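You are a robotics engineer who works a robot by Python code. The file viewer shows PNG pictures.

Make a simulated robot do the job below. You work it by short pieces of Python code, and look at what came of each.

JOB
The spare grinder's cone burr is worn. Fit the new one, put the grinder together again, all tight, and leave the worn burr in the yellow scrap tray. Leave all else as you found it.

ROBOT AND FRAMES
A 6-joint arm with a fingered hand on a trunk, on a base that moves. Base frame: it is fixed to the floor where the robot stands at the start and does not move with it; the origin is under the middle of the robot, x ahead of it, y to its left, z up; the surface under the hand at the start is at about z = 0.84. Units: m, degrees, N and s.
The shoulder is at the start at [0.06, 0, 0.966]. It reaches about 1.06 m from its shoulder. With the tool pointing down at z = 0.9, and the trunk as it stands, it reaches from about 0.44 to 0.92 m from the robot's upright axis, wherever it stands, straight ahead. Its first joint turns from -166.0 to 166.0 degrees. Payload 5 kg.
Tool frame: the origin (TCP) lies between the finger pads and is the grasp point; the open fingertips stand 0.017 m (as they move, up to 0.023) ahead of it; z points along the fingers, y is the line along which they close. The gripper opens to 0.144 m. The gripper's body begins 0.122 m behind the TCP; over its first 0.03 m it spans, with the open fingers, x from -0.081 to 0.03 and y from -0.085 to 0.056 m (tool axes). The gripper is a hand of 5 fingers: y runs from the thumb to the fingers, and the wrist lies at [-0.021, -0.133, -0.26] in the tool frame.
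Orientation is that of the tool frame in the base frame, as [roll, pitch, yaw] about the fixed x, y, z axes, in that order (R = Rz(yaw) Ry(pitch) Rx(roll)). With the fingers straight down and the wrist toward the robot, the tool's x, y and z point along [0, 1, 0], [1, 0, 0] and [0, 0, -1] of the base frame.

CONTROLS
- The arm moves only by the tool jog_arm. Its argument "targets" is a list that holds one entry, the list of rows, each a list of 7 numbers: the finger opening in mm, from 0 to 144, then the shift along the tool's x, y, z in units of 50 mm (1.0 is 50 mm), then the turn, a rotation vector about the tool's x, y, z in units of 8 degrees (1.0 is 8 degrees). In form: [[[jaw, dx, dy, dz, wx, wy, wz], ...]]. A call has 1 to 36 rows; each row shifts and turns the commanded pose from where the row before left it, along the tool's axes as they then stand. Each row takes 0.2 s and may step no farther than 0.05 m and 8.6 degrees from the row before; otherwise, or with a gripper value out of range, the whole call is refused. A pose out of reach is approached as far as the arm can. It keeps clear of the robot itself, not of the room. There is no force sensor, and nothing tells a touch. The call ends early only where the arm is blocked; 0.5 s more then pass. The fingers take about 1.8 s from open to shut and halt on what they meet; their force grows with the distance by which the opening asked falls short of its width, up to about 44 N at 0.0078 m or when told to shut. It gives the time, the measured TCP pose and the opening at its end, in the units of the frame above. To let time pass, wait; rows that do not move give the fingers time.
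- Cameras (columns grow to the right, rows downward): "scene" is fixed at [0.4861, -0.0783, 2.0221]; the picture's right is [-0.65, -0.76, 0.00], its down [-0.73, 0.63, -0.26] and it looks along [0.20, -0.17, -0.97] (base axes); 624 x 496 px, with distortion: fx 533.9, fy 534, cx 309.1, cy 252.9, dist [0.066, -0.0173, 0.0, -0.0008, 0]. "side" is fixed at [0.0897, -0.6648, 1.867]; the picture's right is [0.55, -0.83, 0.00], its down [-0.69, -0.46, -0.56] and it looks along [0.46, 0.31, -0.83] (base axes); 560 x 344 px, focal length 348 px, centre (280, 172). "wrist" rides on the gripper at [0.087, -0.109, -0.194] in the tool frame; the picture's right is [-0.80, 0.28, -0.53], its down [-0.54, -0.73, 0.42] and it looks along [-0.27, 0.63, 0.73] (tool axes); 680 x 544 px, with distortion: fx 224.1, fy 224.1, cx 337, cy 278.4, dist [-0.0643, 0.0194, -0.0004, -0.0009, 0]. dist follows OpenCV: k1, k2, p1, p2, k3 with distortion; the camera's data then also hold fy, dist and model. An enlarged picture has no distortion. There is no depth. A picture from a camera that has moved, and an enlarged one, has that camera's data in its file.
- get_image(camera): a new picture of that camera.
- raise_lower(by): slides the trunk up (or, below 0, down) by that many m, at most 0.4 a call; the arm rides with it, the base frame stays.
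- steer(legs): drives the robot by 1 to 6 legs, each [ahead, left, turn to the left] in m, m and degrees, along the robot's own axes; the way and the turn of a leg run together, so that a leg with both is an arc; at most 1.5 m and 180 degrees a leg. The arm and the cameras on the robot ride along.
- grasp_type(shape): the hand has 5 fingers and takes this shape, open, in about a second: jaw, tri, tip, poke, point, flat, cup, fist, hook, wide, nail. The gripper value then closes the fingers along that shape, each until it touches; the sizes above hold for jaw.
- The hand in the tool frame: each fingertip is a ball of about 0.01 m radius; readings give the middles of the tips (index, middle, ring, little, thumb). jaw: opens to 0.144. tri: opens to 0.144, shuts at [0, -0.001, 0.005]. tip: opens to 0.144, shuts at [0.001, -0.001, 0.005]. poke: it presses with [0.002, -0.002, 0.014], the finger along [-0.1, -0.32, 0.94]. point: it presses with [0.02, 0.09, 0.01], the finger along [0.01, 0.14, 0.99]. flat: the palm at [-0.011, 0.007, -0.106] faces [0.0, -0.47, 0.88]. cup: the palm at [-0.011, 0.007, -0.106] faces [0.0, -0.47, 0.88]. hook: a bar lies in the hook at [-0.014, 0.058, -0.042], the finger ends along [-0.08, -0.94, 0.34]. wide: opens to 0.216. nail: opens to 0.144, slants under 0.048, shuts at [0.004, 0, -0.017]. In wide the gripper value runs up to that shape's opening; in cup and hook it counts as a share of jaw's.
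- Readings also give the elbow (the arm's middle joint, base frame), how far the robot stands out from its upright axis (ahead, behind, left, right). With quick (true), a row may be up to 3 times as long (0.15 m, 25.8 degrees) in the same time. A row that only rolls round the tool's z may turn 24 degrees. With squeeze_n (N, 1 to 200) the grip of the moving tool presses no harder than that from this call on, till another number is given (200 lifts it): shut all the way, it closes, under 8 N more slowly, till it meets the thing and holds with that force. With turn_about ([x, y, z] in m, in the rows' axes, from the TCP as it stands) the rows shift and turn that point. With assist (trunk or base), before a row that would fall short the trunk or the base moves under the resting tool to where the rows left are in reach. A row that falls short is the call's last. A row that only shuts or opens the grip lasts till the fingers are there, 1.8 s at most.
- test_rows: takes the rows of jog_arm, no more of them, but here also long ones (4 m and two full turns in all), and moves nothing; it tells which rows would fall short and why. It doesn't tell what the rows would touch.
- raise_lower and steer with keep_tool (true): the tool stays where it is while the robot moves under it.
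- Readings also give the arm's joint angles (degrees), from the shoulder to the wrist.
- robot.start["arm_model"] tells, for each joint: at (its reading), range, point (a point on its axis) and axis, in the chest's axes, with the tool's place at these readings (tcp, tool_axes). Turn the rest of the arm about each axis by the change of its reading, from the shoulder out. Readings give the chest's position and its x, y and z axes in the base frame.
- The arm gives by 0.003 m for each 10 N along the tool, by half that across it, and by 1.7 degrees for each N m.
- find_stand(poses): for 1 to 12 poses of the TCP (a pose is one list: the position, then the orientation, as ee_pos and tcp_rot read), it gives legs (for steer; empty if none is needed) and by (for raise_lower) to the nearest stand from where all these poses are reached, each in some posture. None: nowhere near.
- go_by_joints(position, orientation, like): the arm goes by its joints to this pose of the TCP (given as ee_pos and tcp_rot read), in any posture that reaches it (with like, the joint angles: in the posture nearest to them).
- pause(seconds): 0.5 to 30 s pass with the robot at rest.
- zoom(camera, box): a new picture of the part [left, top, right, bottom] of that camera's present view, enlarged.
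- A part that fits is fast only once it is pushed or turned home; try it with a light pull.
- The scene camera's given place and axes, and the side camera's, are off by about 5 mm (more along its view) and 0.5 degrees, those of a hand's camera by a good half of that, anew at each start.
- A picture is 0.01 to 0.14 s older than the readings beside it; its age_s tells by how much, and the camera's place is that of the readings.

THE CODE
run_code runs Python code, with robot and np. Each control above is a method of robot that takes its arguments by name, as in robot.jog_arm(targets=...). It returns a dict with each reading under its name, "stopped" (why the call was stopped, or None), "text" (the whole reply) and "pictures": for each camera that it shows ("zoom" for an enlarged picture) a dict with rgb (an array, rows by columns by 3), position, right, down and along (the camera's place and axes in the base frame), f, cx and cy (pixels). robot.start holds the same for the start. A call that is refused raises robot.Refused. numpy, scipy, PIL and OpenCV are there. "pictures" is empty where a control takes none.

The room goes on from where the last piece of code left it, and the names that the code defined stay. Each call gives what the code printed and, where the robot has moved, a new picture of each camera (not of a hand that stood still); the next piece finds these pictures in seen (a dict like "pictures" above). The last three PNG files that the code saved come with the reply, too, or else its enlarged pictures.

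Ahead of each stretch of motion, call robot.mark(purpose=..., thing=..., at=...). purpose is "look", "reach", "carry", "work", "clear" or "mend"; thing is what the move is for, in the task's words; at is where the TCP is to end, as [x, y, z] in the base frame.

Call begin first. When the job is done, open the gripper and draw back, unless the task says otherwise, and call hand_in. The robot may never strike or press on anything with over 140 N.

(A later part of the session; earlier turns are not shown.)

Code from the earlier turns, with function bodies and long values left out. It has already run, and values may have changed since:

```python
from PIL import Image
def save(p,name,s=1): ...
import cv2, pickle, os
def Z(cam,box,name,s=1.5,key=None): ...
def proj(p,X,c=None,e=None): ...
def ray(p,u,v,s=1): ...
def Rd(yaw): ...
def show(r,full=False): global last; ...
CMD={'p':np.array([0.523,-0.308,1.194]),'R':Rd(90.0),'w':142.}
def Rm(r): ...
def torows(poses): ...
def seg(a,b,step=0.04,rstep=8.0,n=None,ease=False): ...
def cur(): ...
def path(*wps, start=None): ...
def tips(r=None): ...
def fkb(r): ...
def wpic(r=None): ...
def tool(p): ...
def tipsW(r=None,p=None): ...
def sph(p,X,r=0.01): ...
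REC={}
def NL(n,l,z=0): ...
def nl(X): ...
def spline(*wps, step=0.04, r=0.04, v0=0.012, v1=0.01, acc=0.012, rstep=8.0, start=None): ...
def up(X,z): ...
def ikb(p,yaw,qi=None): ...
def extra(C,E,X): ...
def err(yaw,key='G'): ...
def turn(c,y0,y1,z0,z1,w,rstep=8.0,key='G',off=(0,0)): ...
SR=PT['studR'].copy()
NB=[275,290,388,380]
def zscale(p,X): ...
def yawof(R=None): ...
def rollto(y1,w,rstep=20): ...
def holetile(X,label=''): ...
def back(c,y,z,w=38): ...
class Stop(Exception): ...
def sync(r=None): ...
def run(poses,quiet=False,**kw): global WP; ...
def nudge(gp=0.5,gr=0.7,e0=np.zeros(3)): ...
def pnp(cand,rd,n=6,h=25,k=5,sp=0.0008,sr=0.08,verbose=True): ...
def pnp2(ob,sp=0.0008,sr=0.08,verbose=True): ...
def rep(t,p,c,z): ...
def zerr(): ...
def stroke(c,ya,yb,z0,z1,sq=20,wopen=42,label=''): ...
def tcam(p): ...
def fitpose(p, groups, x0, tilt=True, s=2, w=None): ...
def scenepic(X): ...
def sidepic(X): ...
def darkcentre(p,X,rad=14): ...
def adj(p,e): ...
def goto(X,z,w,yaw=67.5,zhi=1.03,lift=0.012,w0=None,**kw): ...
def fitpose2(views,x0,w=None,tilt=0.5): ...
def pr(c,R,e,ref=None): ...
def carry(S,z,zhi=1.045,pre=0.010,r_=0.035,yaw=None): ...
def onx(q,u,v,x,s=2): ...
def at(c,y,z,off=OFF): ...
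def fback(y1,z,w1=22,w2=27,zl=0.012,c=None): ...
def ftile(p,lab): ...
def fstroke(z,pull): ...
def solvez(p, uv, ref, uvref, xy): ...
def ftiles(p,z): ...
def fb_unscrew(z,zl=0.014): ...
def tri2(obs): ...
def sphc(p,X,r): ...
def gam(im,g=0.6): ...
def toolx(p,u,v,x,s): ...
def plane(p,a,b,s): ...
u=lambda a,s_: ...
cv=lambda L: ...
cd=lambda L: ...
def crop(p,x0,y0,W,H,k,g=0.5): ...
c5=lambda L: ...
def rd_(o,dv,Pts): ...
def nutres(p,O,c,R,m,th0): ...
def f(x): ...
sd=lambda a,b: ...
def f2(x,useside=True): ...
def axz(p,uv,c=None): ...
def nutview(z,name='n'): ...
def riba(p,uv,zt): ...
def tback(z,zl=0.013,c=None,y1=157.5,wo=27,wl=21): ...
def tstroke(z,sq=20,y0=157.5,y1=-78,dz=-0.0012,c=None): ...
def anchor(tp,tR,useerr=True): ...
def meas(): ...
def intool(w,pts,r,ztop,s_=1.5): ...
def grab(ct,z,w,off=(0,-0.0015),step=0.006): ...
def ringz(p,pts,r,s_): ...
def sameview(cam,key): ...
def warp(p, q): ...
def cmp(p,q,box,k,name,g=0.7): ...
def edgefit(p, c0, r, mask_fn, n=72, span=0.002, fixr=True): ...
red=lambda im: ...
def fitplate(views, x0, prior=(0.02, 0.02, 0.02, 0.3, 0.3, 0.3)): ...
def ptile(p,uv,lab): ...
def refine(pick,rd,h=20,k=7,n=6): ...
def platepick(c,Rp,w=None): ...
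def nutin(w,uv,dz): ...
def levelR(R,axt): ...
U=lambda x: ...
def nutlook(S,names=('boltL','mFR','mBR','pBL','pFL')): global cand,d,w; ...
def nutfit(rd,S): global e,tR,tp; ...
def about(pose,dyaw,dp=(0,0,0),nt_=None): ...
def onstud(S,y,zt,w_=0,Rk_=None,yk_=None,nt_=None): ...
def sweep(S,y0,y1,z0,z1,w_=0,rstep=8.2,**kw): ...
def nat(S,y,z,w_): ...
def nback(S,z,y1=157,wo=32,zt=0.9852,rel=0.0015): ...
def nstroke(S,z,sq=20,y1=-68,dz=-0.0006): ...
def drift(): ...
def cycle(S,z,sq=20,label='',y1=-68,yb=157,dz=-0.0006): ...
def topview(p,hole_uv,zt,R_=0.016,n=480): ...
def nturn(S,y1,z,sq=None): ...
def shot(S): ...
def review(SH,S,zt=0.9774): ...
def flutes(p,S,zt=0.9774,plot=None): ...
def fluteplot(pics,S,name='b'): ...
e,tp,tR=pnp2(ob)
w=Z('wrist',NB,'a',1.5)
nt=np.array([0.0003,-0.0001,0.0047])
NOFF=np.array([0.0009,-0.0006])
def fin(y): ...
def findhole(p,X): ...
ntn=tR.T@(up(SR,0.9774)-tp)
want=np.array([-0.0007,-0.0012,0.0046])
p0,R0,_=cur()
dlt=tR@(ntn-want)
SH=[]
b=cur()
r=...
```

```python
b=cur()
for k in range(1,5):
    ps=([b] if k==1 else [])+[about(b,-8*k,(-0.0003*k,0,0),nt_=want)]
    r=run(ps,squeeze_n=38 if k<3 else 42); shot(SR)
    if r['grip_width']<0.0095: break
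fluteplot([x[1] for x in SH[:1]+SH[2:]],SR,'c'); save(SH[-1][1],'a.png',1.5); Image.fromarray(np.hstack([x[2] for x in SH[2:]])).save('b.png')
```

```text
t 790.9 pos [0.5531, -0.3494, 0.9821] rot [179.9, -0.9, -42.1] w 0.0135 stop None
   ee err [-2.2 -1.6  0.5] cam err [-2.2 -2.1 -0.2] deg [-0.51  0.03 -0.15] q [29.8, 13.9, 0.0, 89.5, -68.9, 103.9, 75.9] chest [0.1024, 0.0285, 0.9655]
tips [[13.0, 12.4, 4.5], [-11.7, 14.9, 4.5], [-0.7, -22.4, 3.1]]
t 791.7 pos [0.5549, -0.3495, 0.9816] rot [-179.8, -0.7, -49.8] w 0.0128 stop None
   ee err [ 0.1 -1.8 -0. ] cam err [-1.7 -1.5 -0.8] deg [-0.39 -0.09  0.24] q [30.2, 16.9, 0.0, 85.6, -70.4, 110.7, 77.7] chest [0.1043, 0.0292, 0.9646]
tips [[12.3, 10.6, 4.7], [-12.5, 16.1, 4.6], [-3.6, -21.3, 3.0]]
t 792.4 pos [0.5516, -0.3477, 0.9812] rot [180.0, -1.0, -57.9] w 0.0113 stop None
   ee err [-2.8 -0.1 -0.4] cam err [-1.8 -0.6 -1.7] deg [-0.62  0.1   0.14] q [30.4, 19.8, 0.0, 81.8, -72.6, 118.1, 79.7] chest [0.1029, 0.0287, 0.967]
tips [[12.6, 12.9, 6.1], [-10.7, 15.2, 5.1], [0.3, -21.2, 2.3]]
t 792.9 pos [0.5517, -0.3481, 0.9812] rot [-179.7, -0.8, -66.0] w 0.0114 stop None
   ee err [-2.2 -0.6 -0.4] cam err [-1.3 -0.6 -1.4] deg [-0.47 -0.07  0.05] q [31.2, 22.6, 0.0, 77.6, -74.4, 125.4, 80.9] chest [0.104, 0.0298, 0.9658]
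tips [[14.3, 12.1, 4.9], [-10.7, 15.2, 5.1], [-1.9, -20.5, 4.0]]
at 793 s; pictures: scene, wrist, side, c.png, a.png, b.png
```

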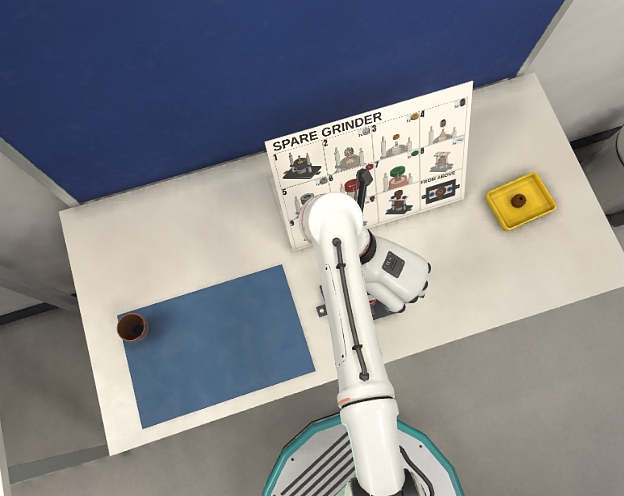

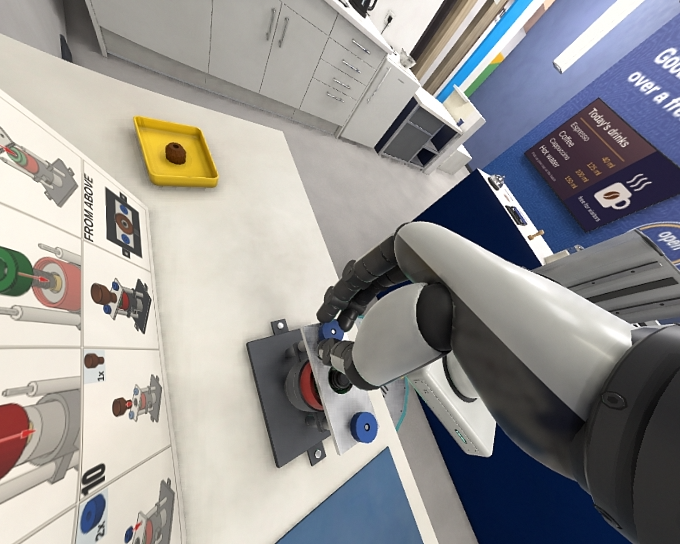

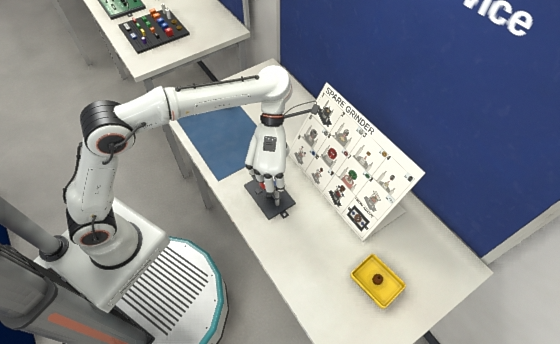

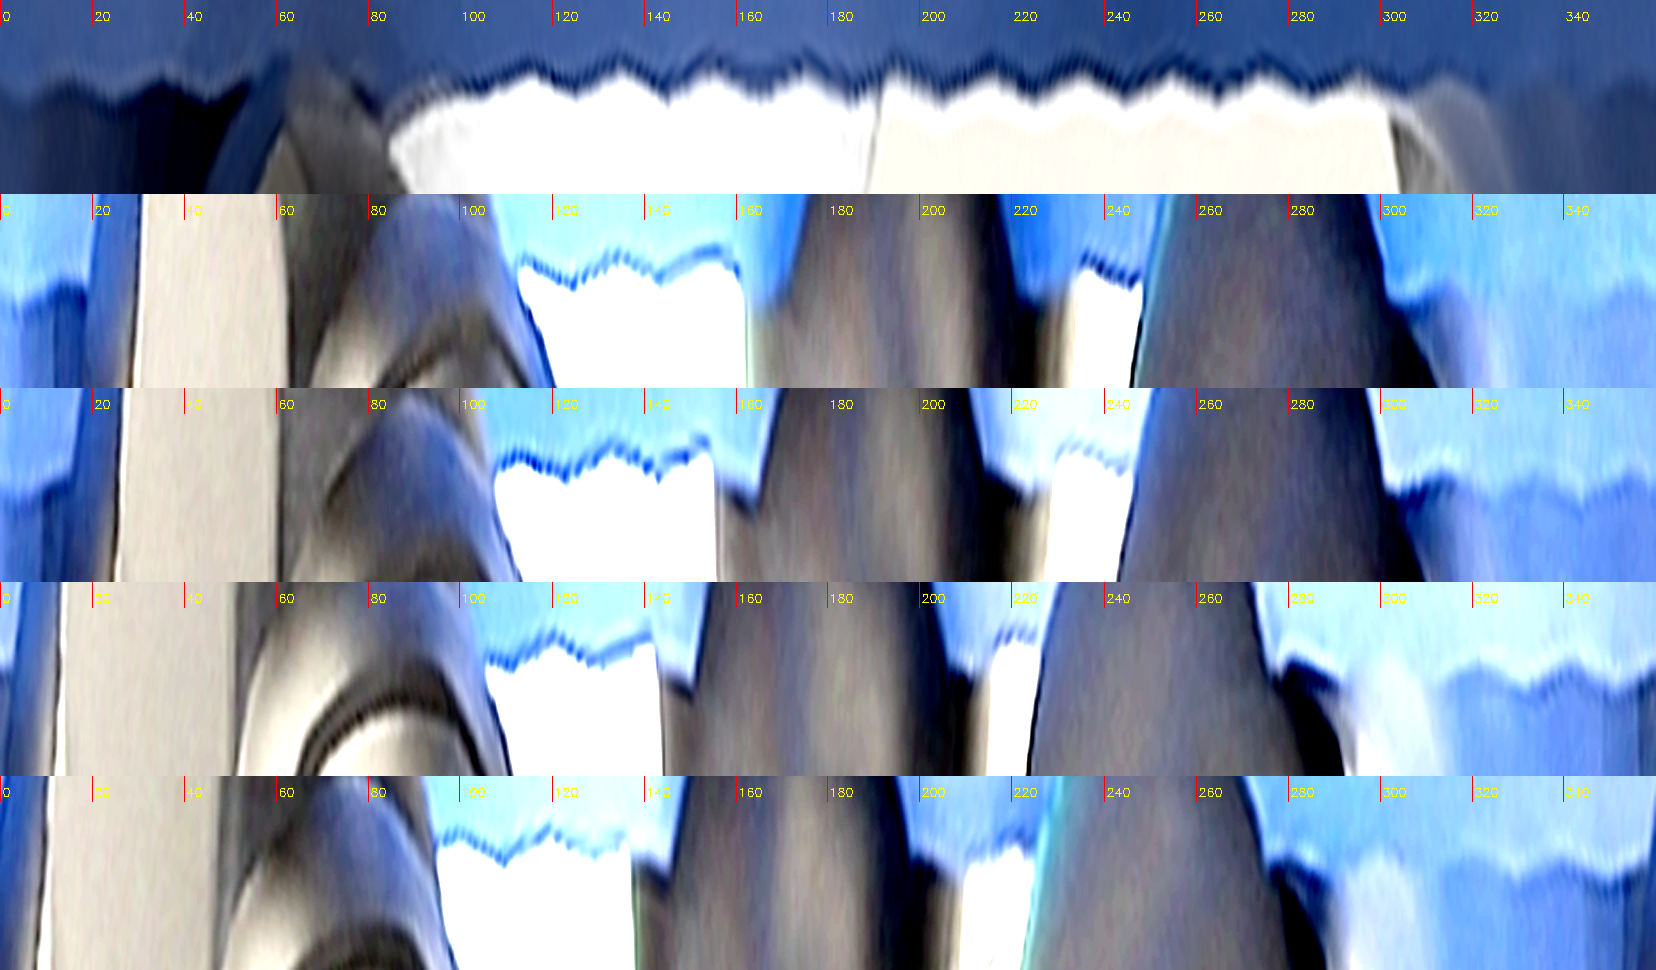

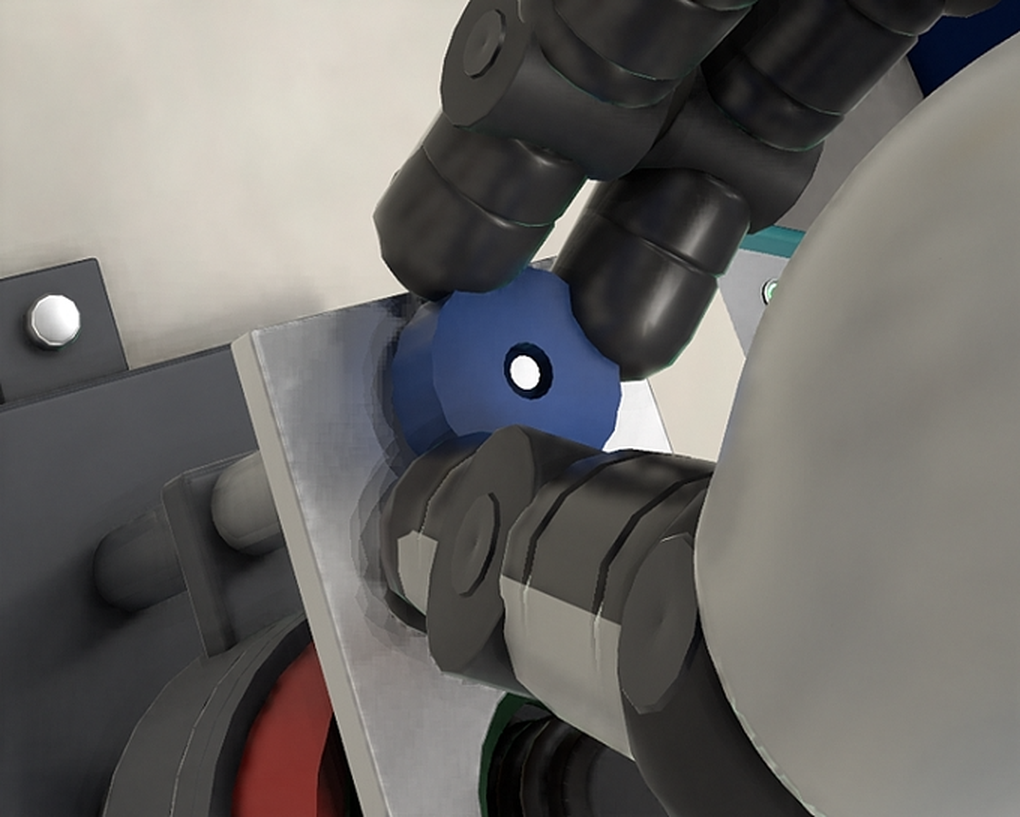

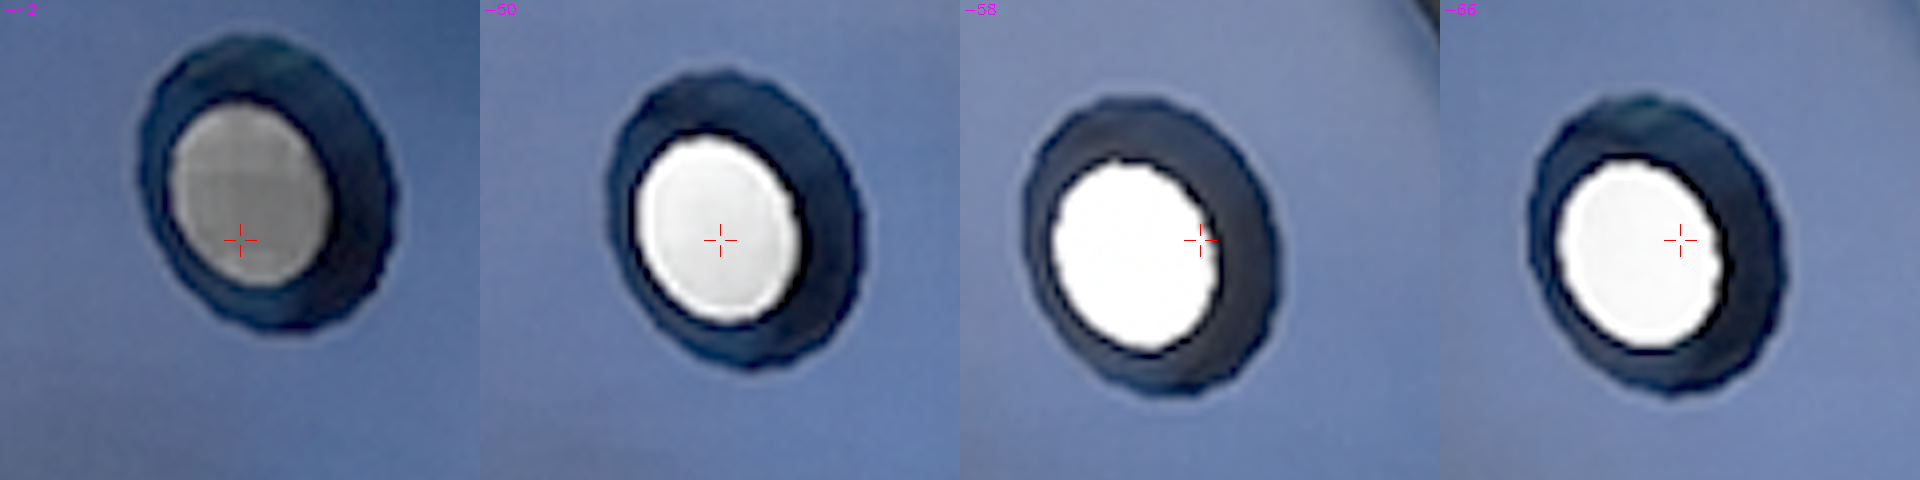

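```python
ps=[about(b,-40,(-0.0013,0,0),nt_=want),about(b,-46,(-0.0014,0,0),nt_=want)]
print(robot.test_rows(targets=[torows(ps)])['text'][:600])
```

```text
every row is in reach
fingertips at the last pose, as now bent (base frame): [[0.542, -0.365, 0.977], [0.535, -0.341, 0.977], [0.55, -0.311, 1.075], [0.549, -0.295, 1.082], [0.572, -0.343, 0.979]]
at 793 s; pictures: scene, wrist, side
```

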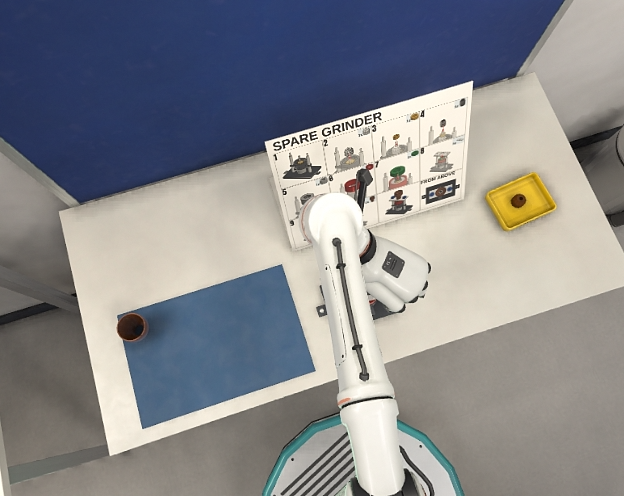

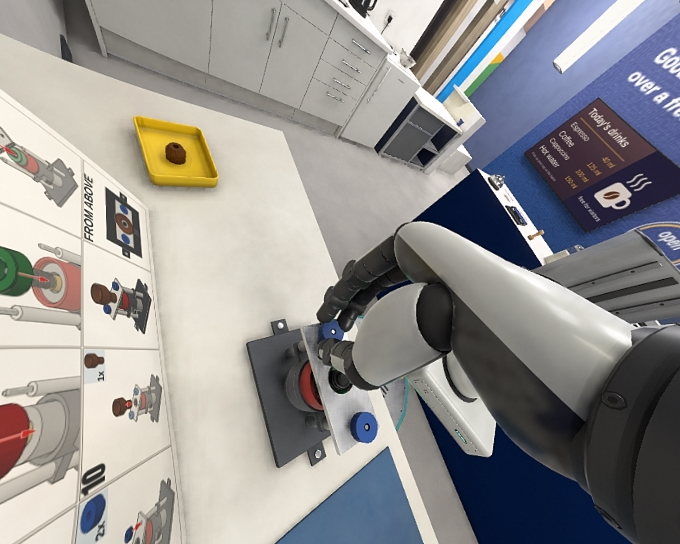

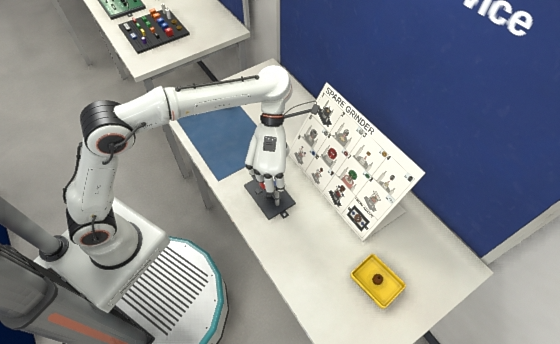

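```python
print(CMD)
print(len(ps), [ (np.round(p[0],4), round(yawof(p[1]),1), p[2]) for p in ps])
print(REC['hopper'].keys())
```

```text
{'p': array([ 0.5539, -0.3475,  0.9816]), 'R': array([[ 0.4067, -0.9135,  0.0078],
       [-0.9135, -0.4067, -0.0029],
       [ 0.0058, -0.0059, -1.    ]]), 'w': 0}
2 [(array([ 0.5537, -0.3474,  0.9816]), np.float64(-74.0), 0), (array([ 0.5535, -0.3473,  0.9816]), np.float64(-80.0), 0)]
dict_keys(['grip', 'tool', 'pic', 'put', 'puttool'])
at 793 s; pictures: none, as the robot has not moved
```

```python
robot.mark(purpose="work",thing="right blue nut",at=[float(v) for v in ps[0][0]])
run([ps[0]],squeeze_n=44); shot(SR)
fluteplot([x[1] for x in SH[-4:]],SR,'c')
print([round(x[0],1) for x in SH[-4:]])
Image.fromarray(np.hstack([x[2] for x in SH[-3:]])).save('a.png')
```

```text
t 793.5 pos [0.5529, -0.3478, 0.9822] rot [-179.9, -0.8, -73.7] w 0.0113 stop None
   ee err [-0.8 -0.4  0.6] cam err [0.3 1.5 0.3] deg [-0.47  0.1   0.05] q [31.9, 25.6, 0.0, 73.3, -77.1, 133.1, 81.7] chest [0.1044, 0.03, 0.9659]
tips [[11.4, 16.2, 6.3], [-17.0, 10.2, 2.9], [-0.5, -19.5, 3.3]]
[np.float64(-50.0), np.float64(-58.0), np.float64(-66.0), np.float64(-74.0)]
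at 793 s; pictures: scene, wrist, side, c.png, a.png
```

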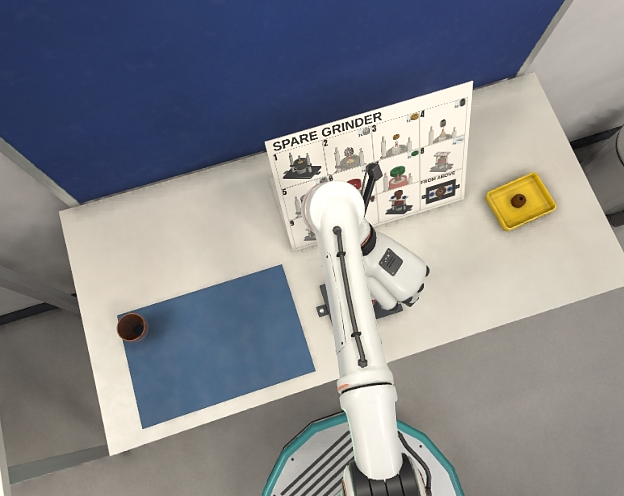

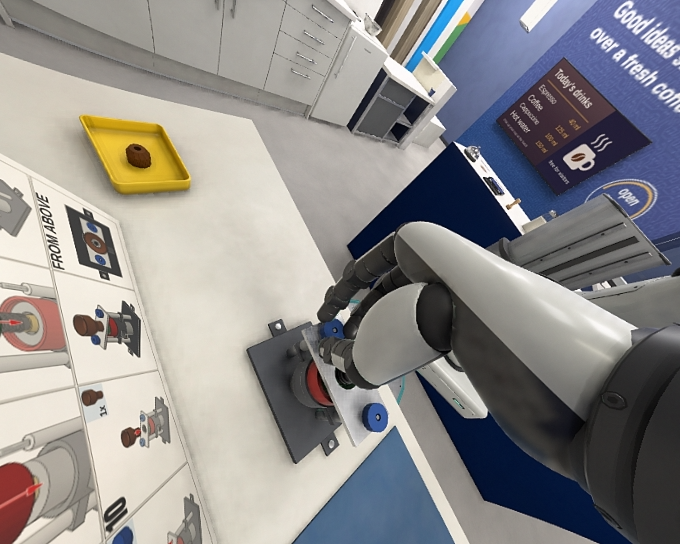

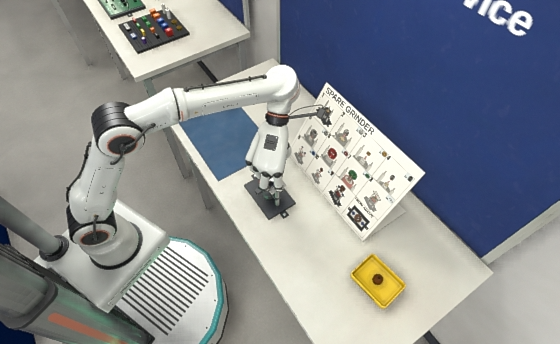

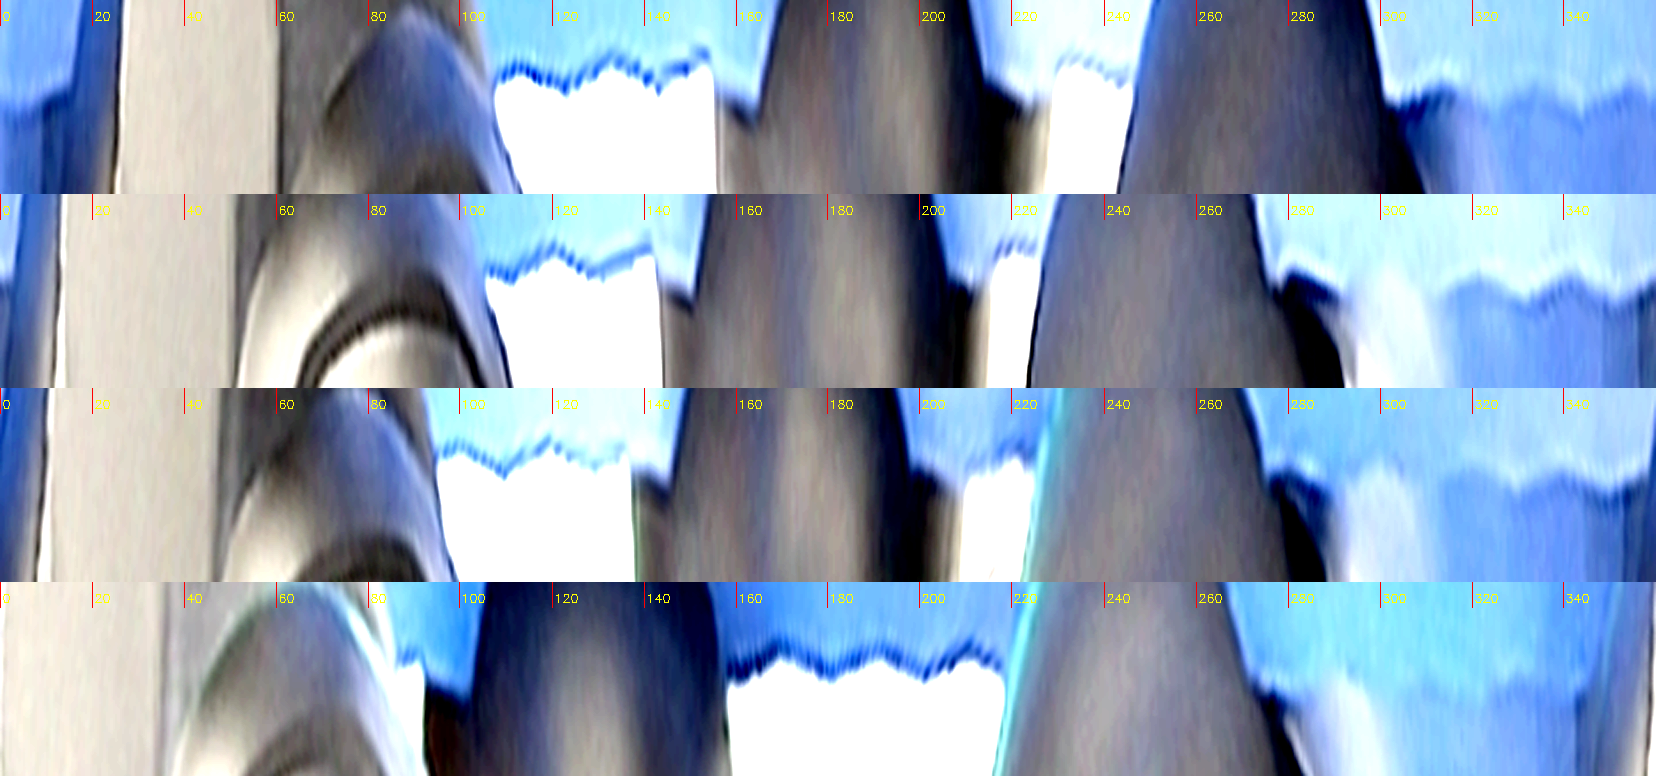

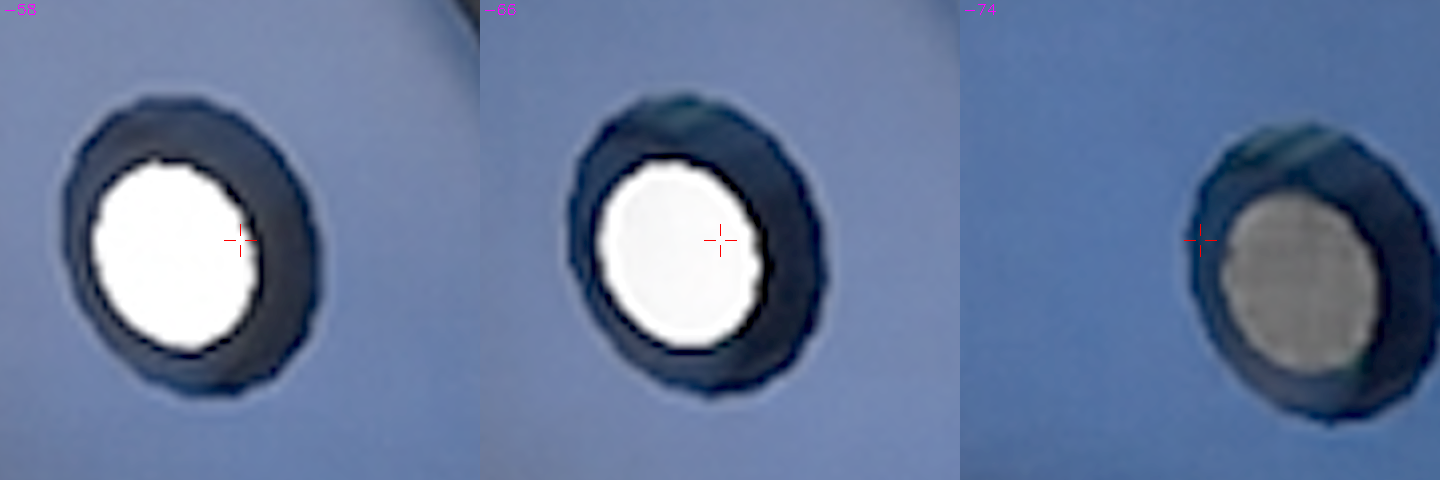

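```python
print(NB)
w=Z('wrist',NB,'a.png',1.5)
print(len(SH),[round(float(x[0])) for x in SH])
```

```text
[275, 290, 388, 380]
7 [-34, -34, -42, -50, -58, -66, -74]
at 793 s; pictures: a.png.png
```

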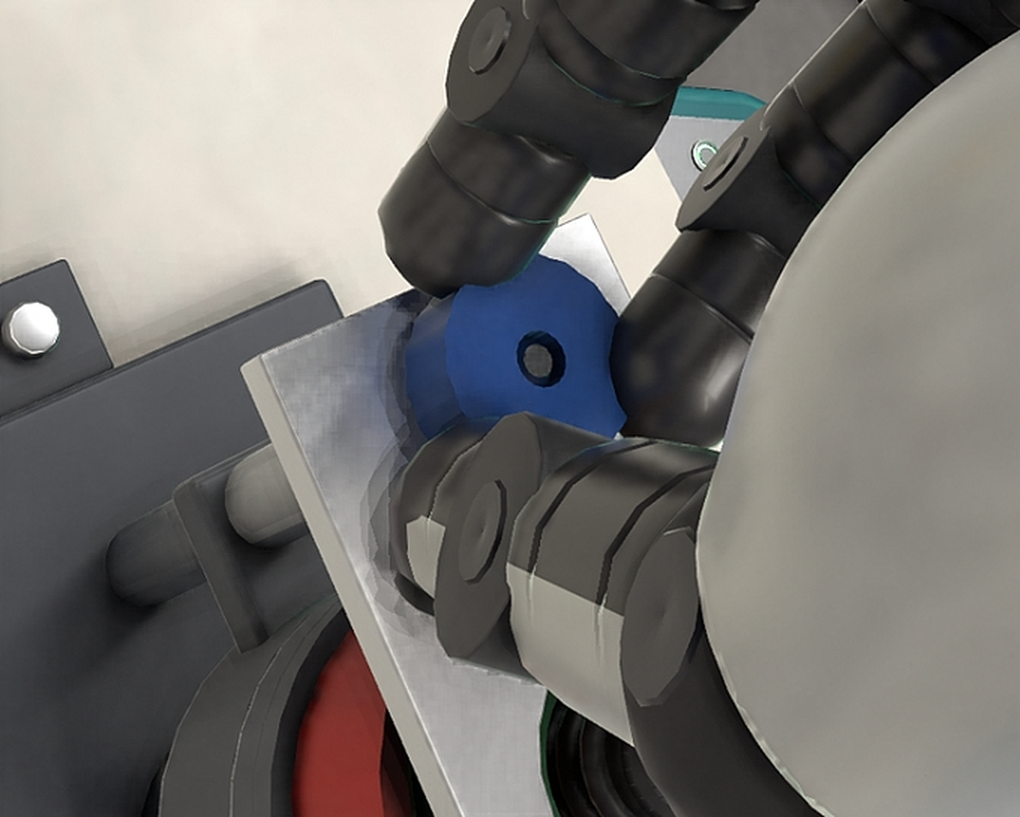

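```python
print(np.round(b[0],4),yawof(b[1]),b[2],nt,NOFF)
p0,R0,_=cur()
robot.mark(purpose="work",thing="right blue nut",at=[float(v) for v in b[0]])
ps=[(p0,R0,34),(p0+[0,0,0.003],R0,34)]
for d,dz in ((-32,0.0035),(-24,0.0035),(-16,0.0035),(-8,0.003),(0,0.0015),(0,0.0)):
    q=about(b,d,(0,0,dz)); ps.append((q[0],q[1],34))
run(ps); print('drift',(drift()*1000).round(1))
shot(SR); fluteplot([x[1] for x in SH[-3:]],SR,'c'); save(SH[-1][1],'a.png',1.5)
```

```text
[ 0.5558 -0.3478  0.9816] -34.002407593078566 0 [ 0.0003 -0.0001  0.0047] [ 0.0009 -0.0006]
t 796.4 pos [0.5528, -0.3496, 0.9821] rot [-179.8, -0.4, -33.8] w 0.0346 stop None
   ee err [-3.  -1.8  0.5] cam err [-3.1  0.  -1.2] deg [-0.2  -0.03 -0.01] q [30.1, 10.9, 0.0, 93.3, -66.7, 96.7, 72.6] chest [0.1036, 0.03, 0.9659]
tips [[12.0, 27.0, 5.2], [-12.9, 27.4, 6.2], [0.6, -28.6, 4.4]]
drift [-3.  -1.4  0.2]
at 796 s; pictures: scene, wrist, side, c.png, a.png
```

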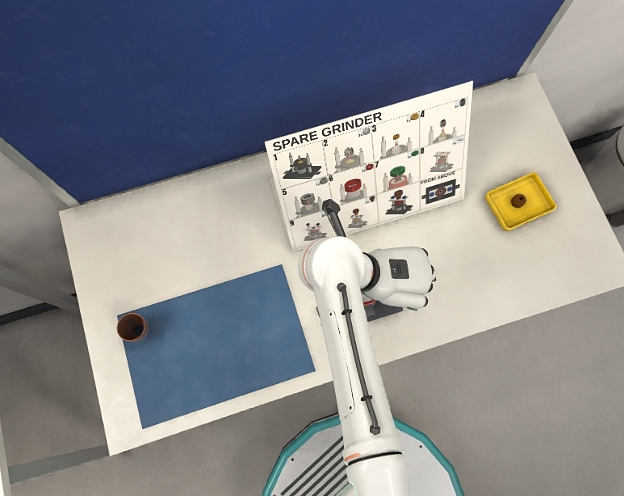

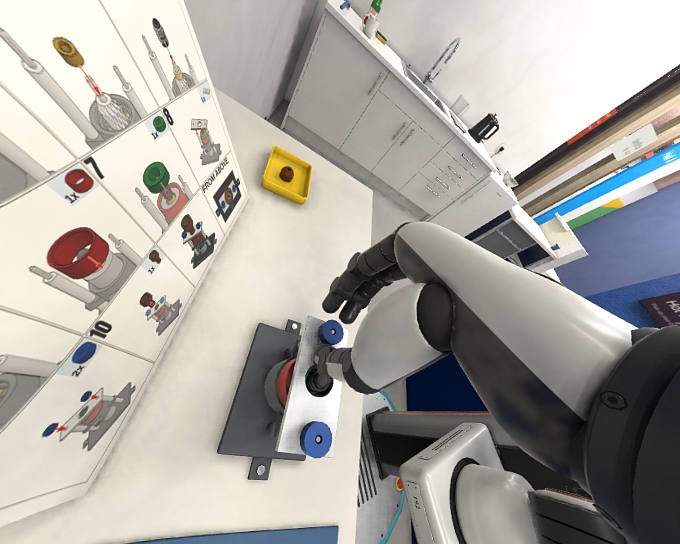

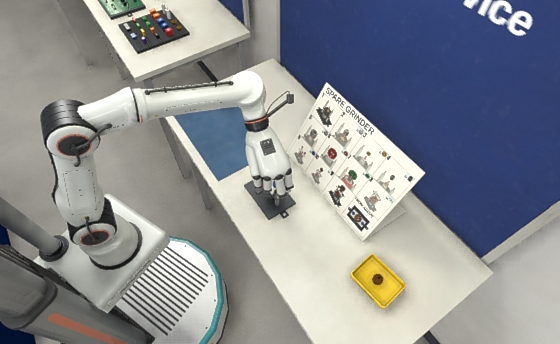

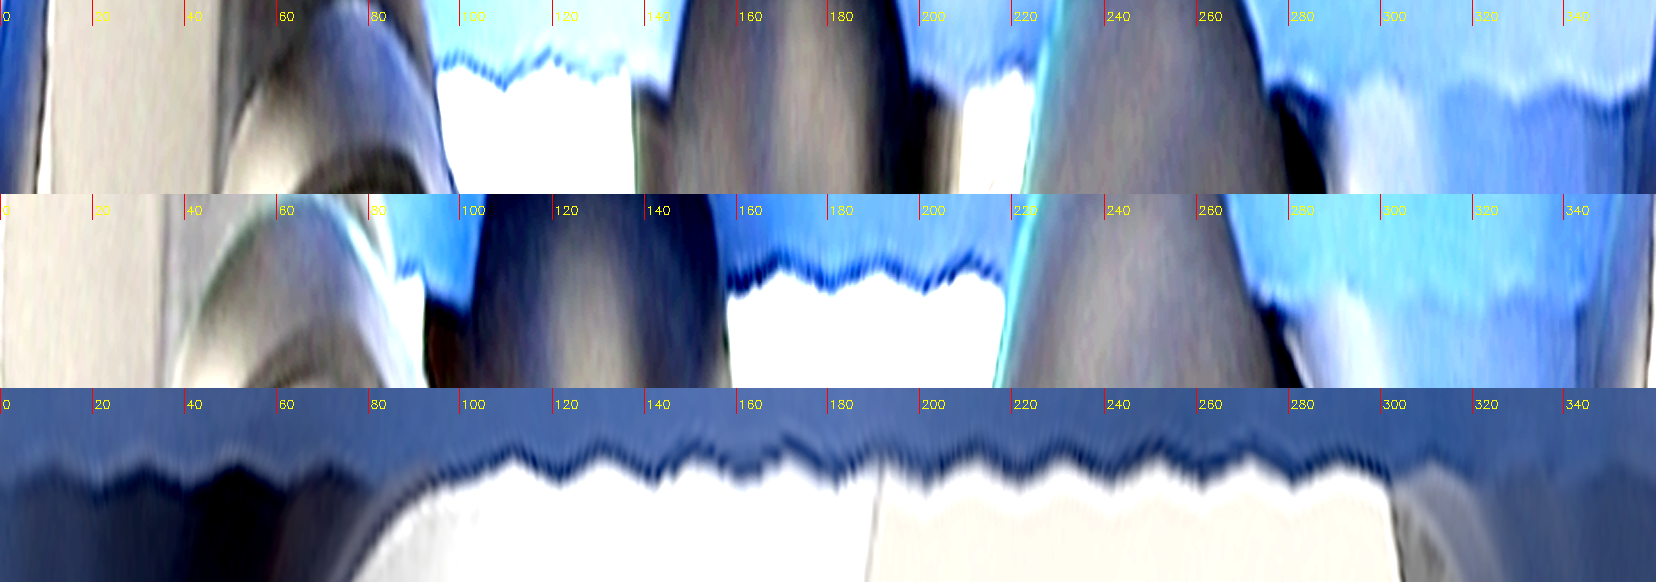

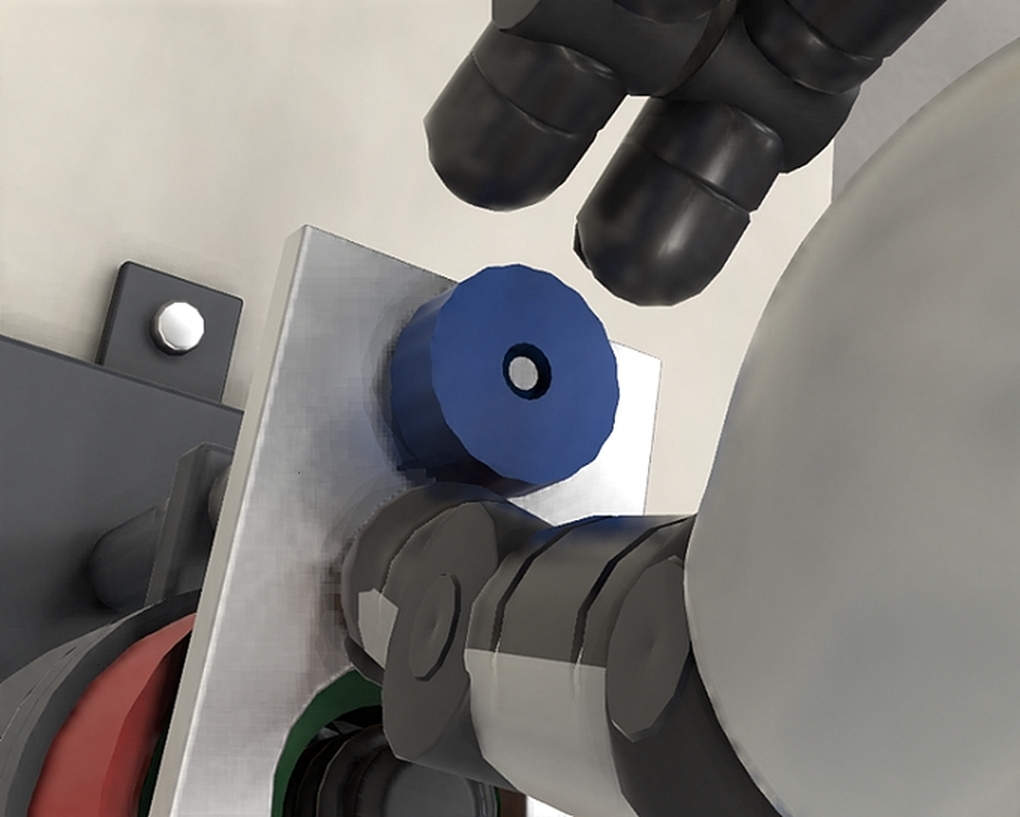

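```python
def nutintool(p_,S=SR,zt=0.9774):
    hq=findhole(p_,up(S,zt)); tc=tcam(p_); o,dv=ray(tc,hq[0],hq[1],1); tpm,_=meas(); z=zt-tpm[2]
    c=o+dv*(z-o[2])/dv[2]; return c*[1,-1,-1]
for y,p_,t_ in SH:
    print(round(y), (nutintool(p_)*1000).round(2))
print(meas()[0], CMD['p'], last['ee_pos'])
```

```text
-34 [ 2.02 -3.23  3.86]
-34 [-0.37 -2.59  3.86]
-42 [-1.32 -1.19  3.86]
-50 [-1.29 -1.03  3.86]
-58 [ 0.49 -1.7   3.86]
-66 [-0.09 -1.36  3.86]
-74 [-1.2   0.85  3.86]
-34 [ 0.09 -1.55  3.86]
[ 0.5528 -0.3487  0.9813] [ 0.5558 -0.3478  0.9816] [0.5528, -0.3496, 0.9821]
at 796 s; pictures: none, as the robot has not moved
```

```python
CMD['p']=CMD['p']+drift()
b=(CMD['p'].copy(),CMD['R'].copy(),0); nt2=np.array([0.0,-0.0012,0.0045])
n0=len(SH)
run([b,about(b,-8,(0,0,0),nt2)],squeeze_n=44); shot(SR)
run([about(b,-16,(0,0,0),nt2)],squeeze_n=44); shot(SR)
print('drift',(drift()*1000).round(1))
fluteplot([x[1] for x in SH[n0-1:]],SR,'c'); save(SH[-1][1],'a.png',1.2)
for y,p_,t_ in SH[n0:]: print(round(y), (nutintool(p_)*1000).round(2))
```

```text
t 797.9 pos [0.5543, -0.3474, 0.9818] rot [-179.9, -0.7, -42.0] w 0.0142 stop None
   ee err [ 1.6  1.7 -0.1] cam err [ 1.2  1.8 -1.3] deg [-0.52  0.12  0.01] q [29.7, 13.9, 0.0, 89.5, -68.8, 103.9, 75.7] chest [0.1041, 0.03, 0.9658]
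tips [[12.1, 13.6, 5.7], [-18.8, 7.7, 2.3], [-1.2, -20.1, 3.5]]
t 798.7 pos [0.5518, -0.3478, 0.981] rot [-179.9, -0.8, -49.9] w 0.0102 stop None
   ee err [-0.8  1.2 -0.9] cam err [-2.5  3.3 -0.4] deg [-0.41  0.04  0.13] q [29.9, 16.6, 0.0, 86.0, -70.6, 110.9, 77.9] chest [0.1024, 0.0301, 0.9651]
tips [[12.1, 13.6, 5.7], [-12.8, 10.7, 4.4], [-2.3, -20.3, 2.8]]
drift [-1.7  1.6  0. ]
-42 [-0.98  0.1   3.83]
-50 [ 2.47 -0.98  3.83]
at 799 s; pictures: scene, wrist, side, c.png, a.png
```

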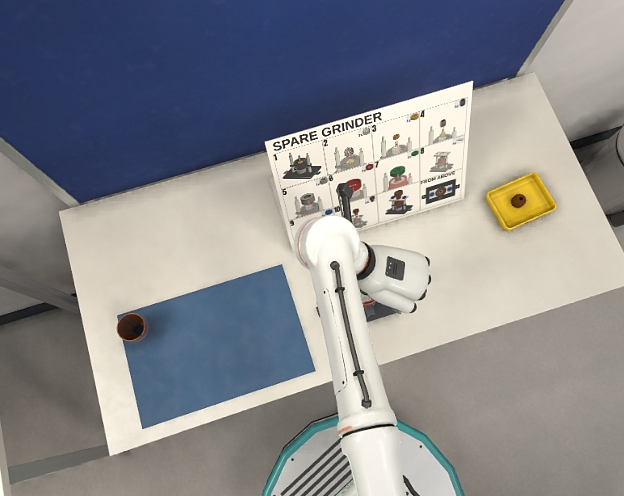

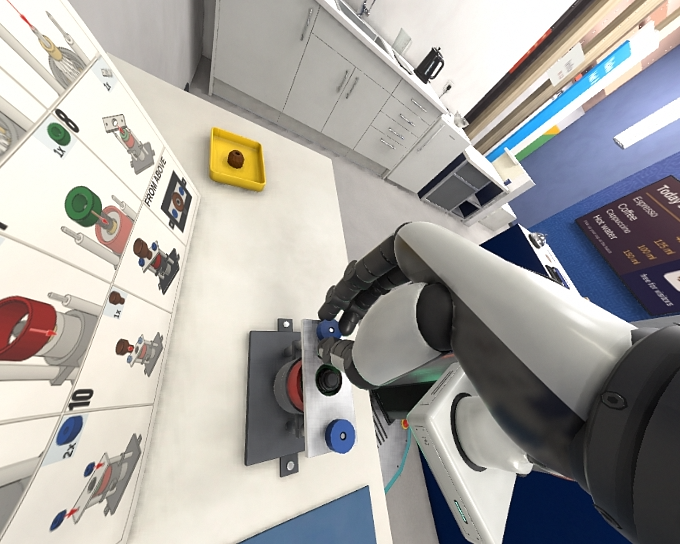

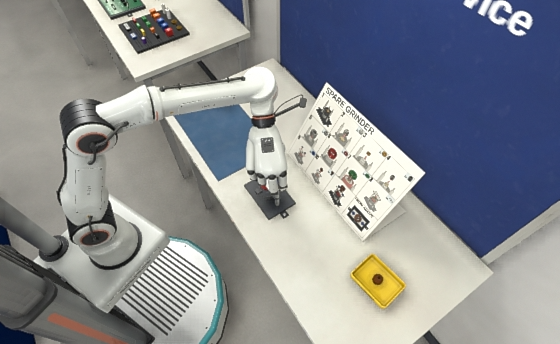

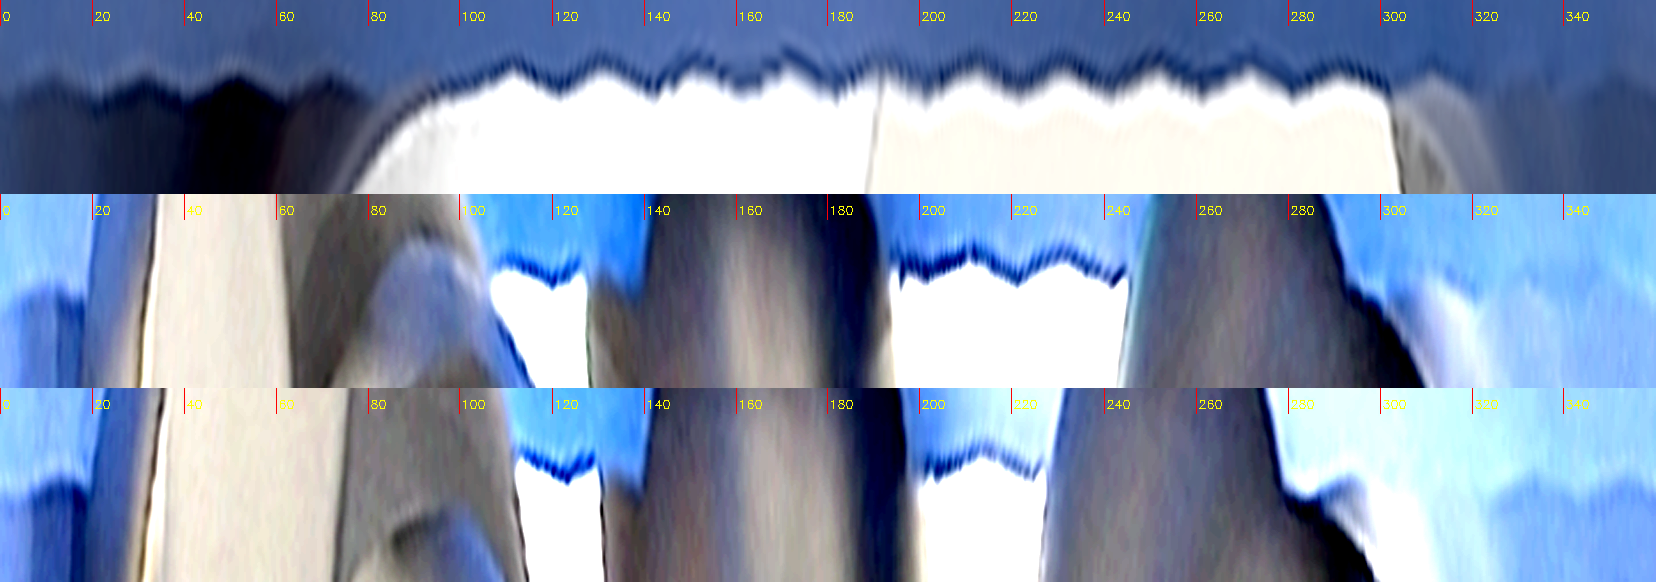

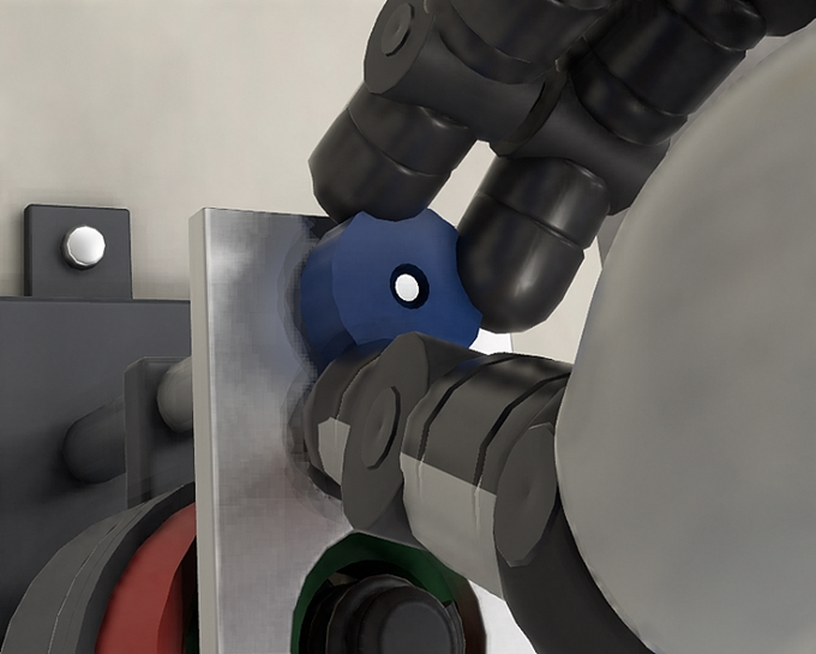

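```python
run([about(b,-24,(0,0,0),nt2)],squeeze_n=44); shot(SR)
run([about(b,-32,(0,0,0),nt2)],squeeze_n=44); shot(SR)
print('drift',(drift()*1000).round(1))
fluteplot([x[1] for x in SH[n0-1:]],SR,'c'); save(SH[-1][1],'a.png',1.2)
for y,p_,t_ in SH[n0:]: print(round(y), (nutintool(p_)*1000).round(2))
```

```text
t 799.3 pos [0.5523, -0.3481, 0.9811] rot [179.8, -0.6, -57.7] w 0.0101 stop None
   ee err [-0.2  0.7 -0.8] cam err [ 0.   1.7 -0.6] deg [-0.67  0.34  0.28] q [30.3, 19.7, 0.0, 81.9, -72.9, 118.3, 79.5] chest [0.1029, 0.0298, 0.9651]
tips [[12.1, 13.6, 5.7], [-13.4, 11.9, 3.5], [-3.6, -20.4, 3.5]]
t 799.9 pos [0.5537, -0.349, 0.9834] rot [179.7, -0.7, -65.4] w 0.0106 stop None
   ee err [ 1.3 -0.3  1.5] cam err [ 1.5  2.  -0.1] deg [-0.46  0.4   0.47] q [31.0, 23.0, 0.0, 77.2, -75.1, 125.8, 80.3] chest [0.1037, 0.0294, 0.9648]
tips [[10.9, 15.2, 5.9], [-19.2, 7.0, 2.2], [-5.7, -18.9, 3.1]]
drift [1.3 0.1 1.5]
-42 [-1.61  0.85  5.2 ]
-50 [ 1.87 -0.25  5.2 ]
-58 [ 1.24 -0.33  5.2 ]
-66 [ 0.44 -0.36  5.2 ]
at 800 s; pictures: scene, wrist, side, c.png, a.png
```

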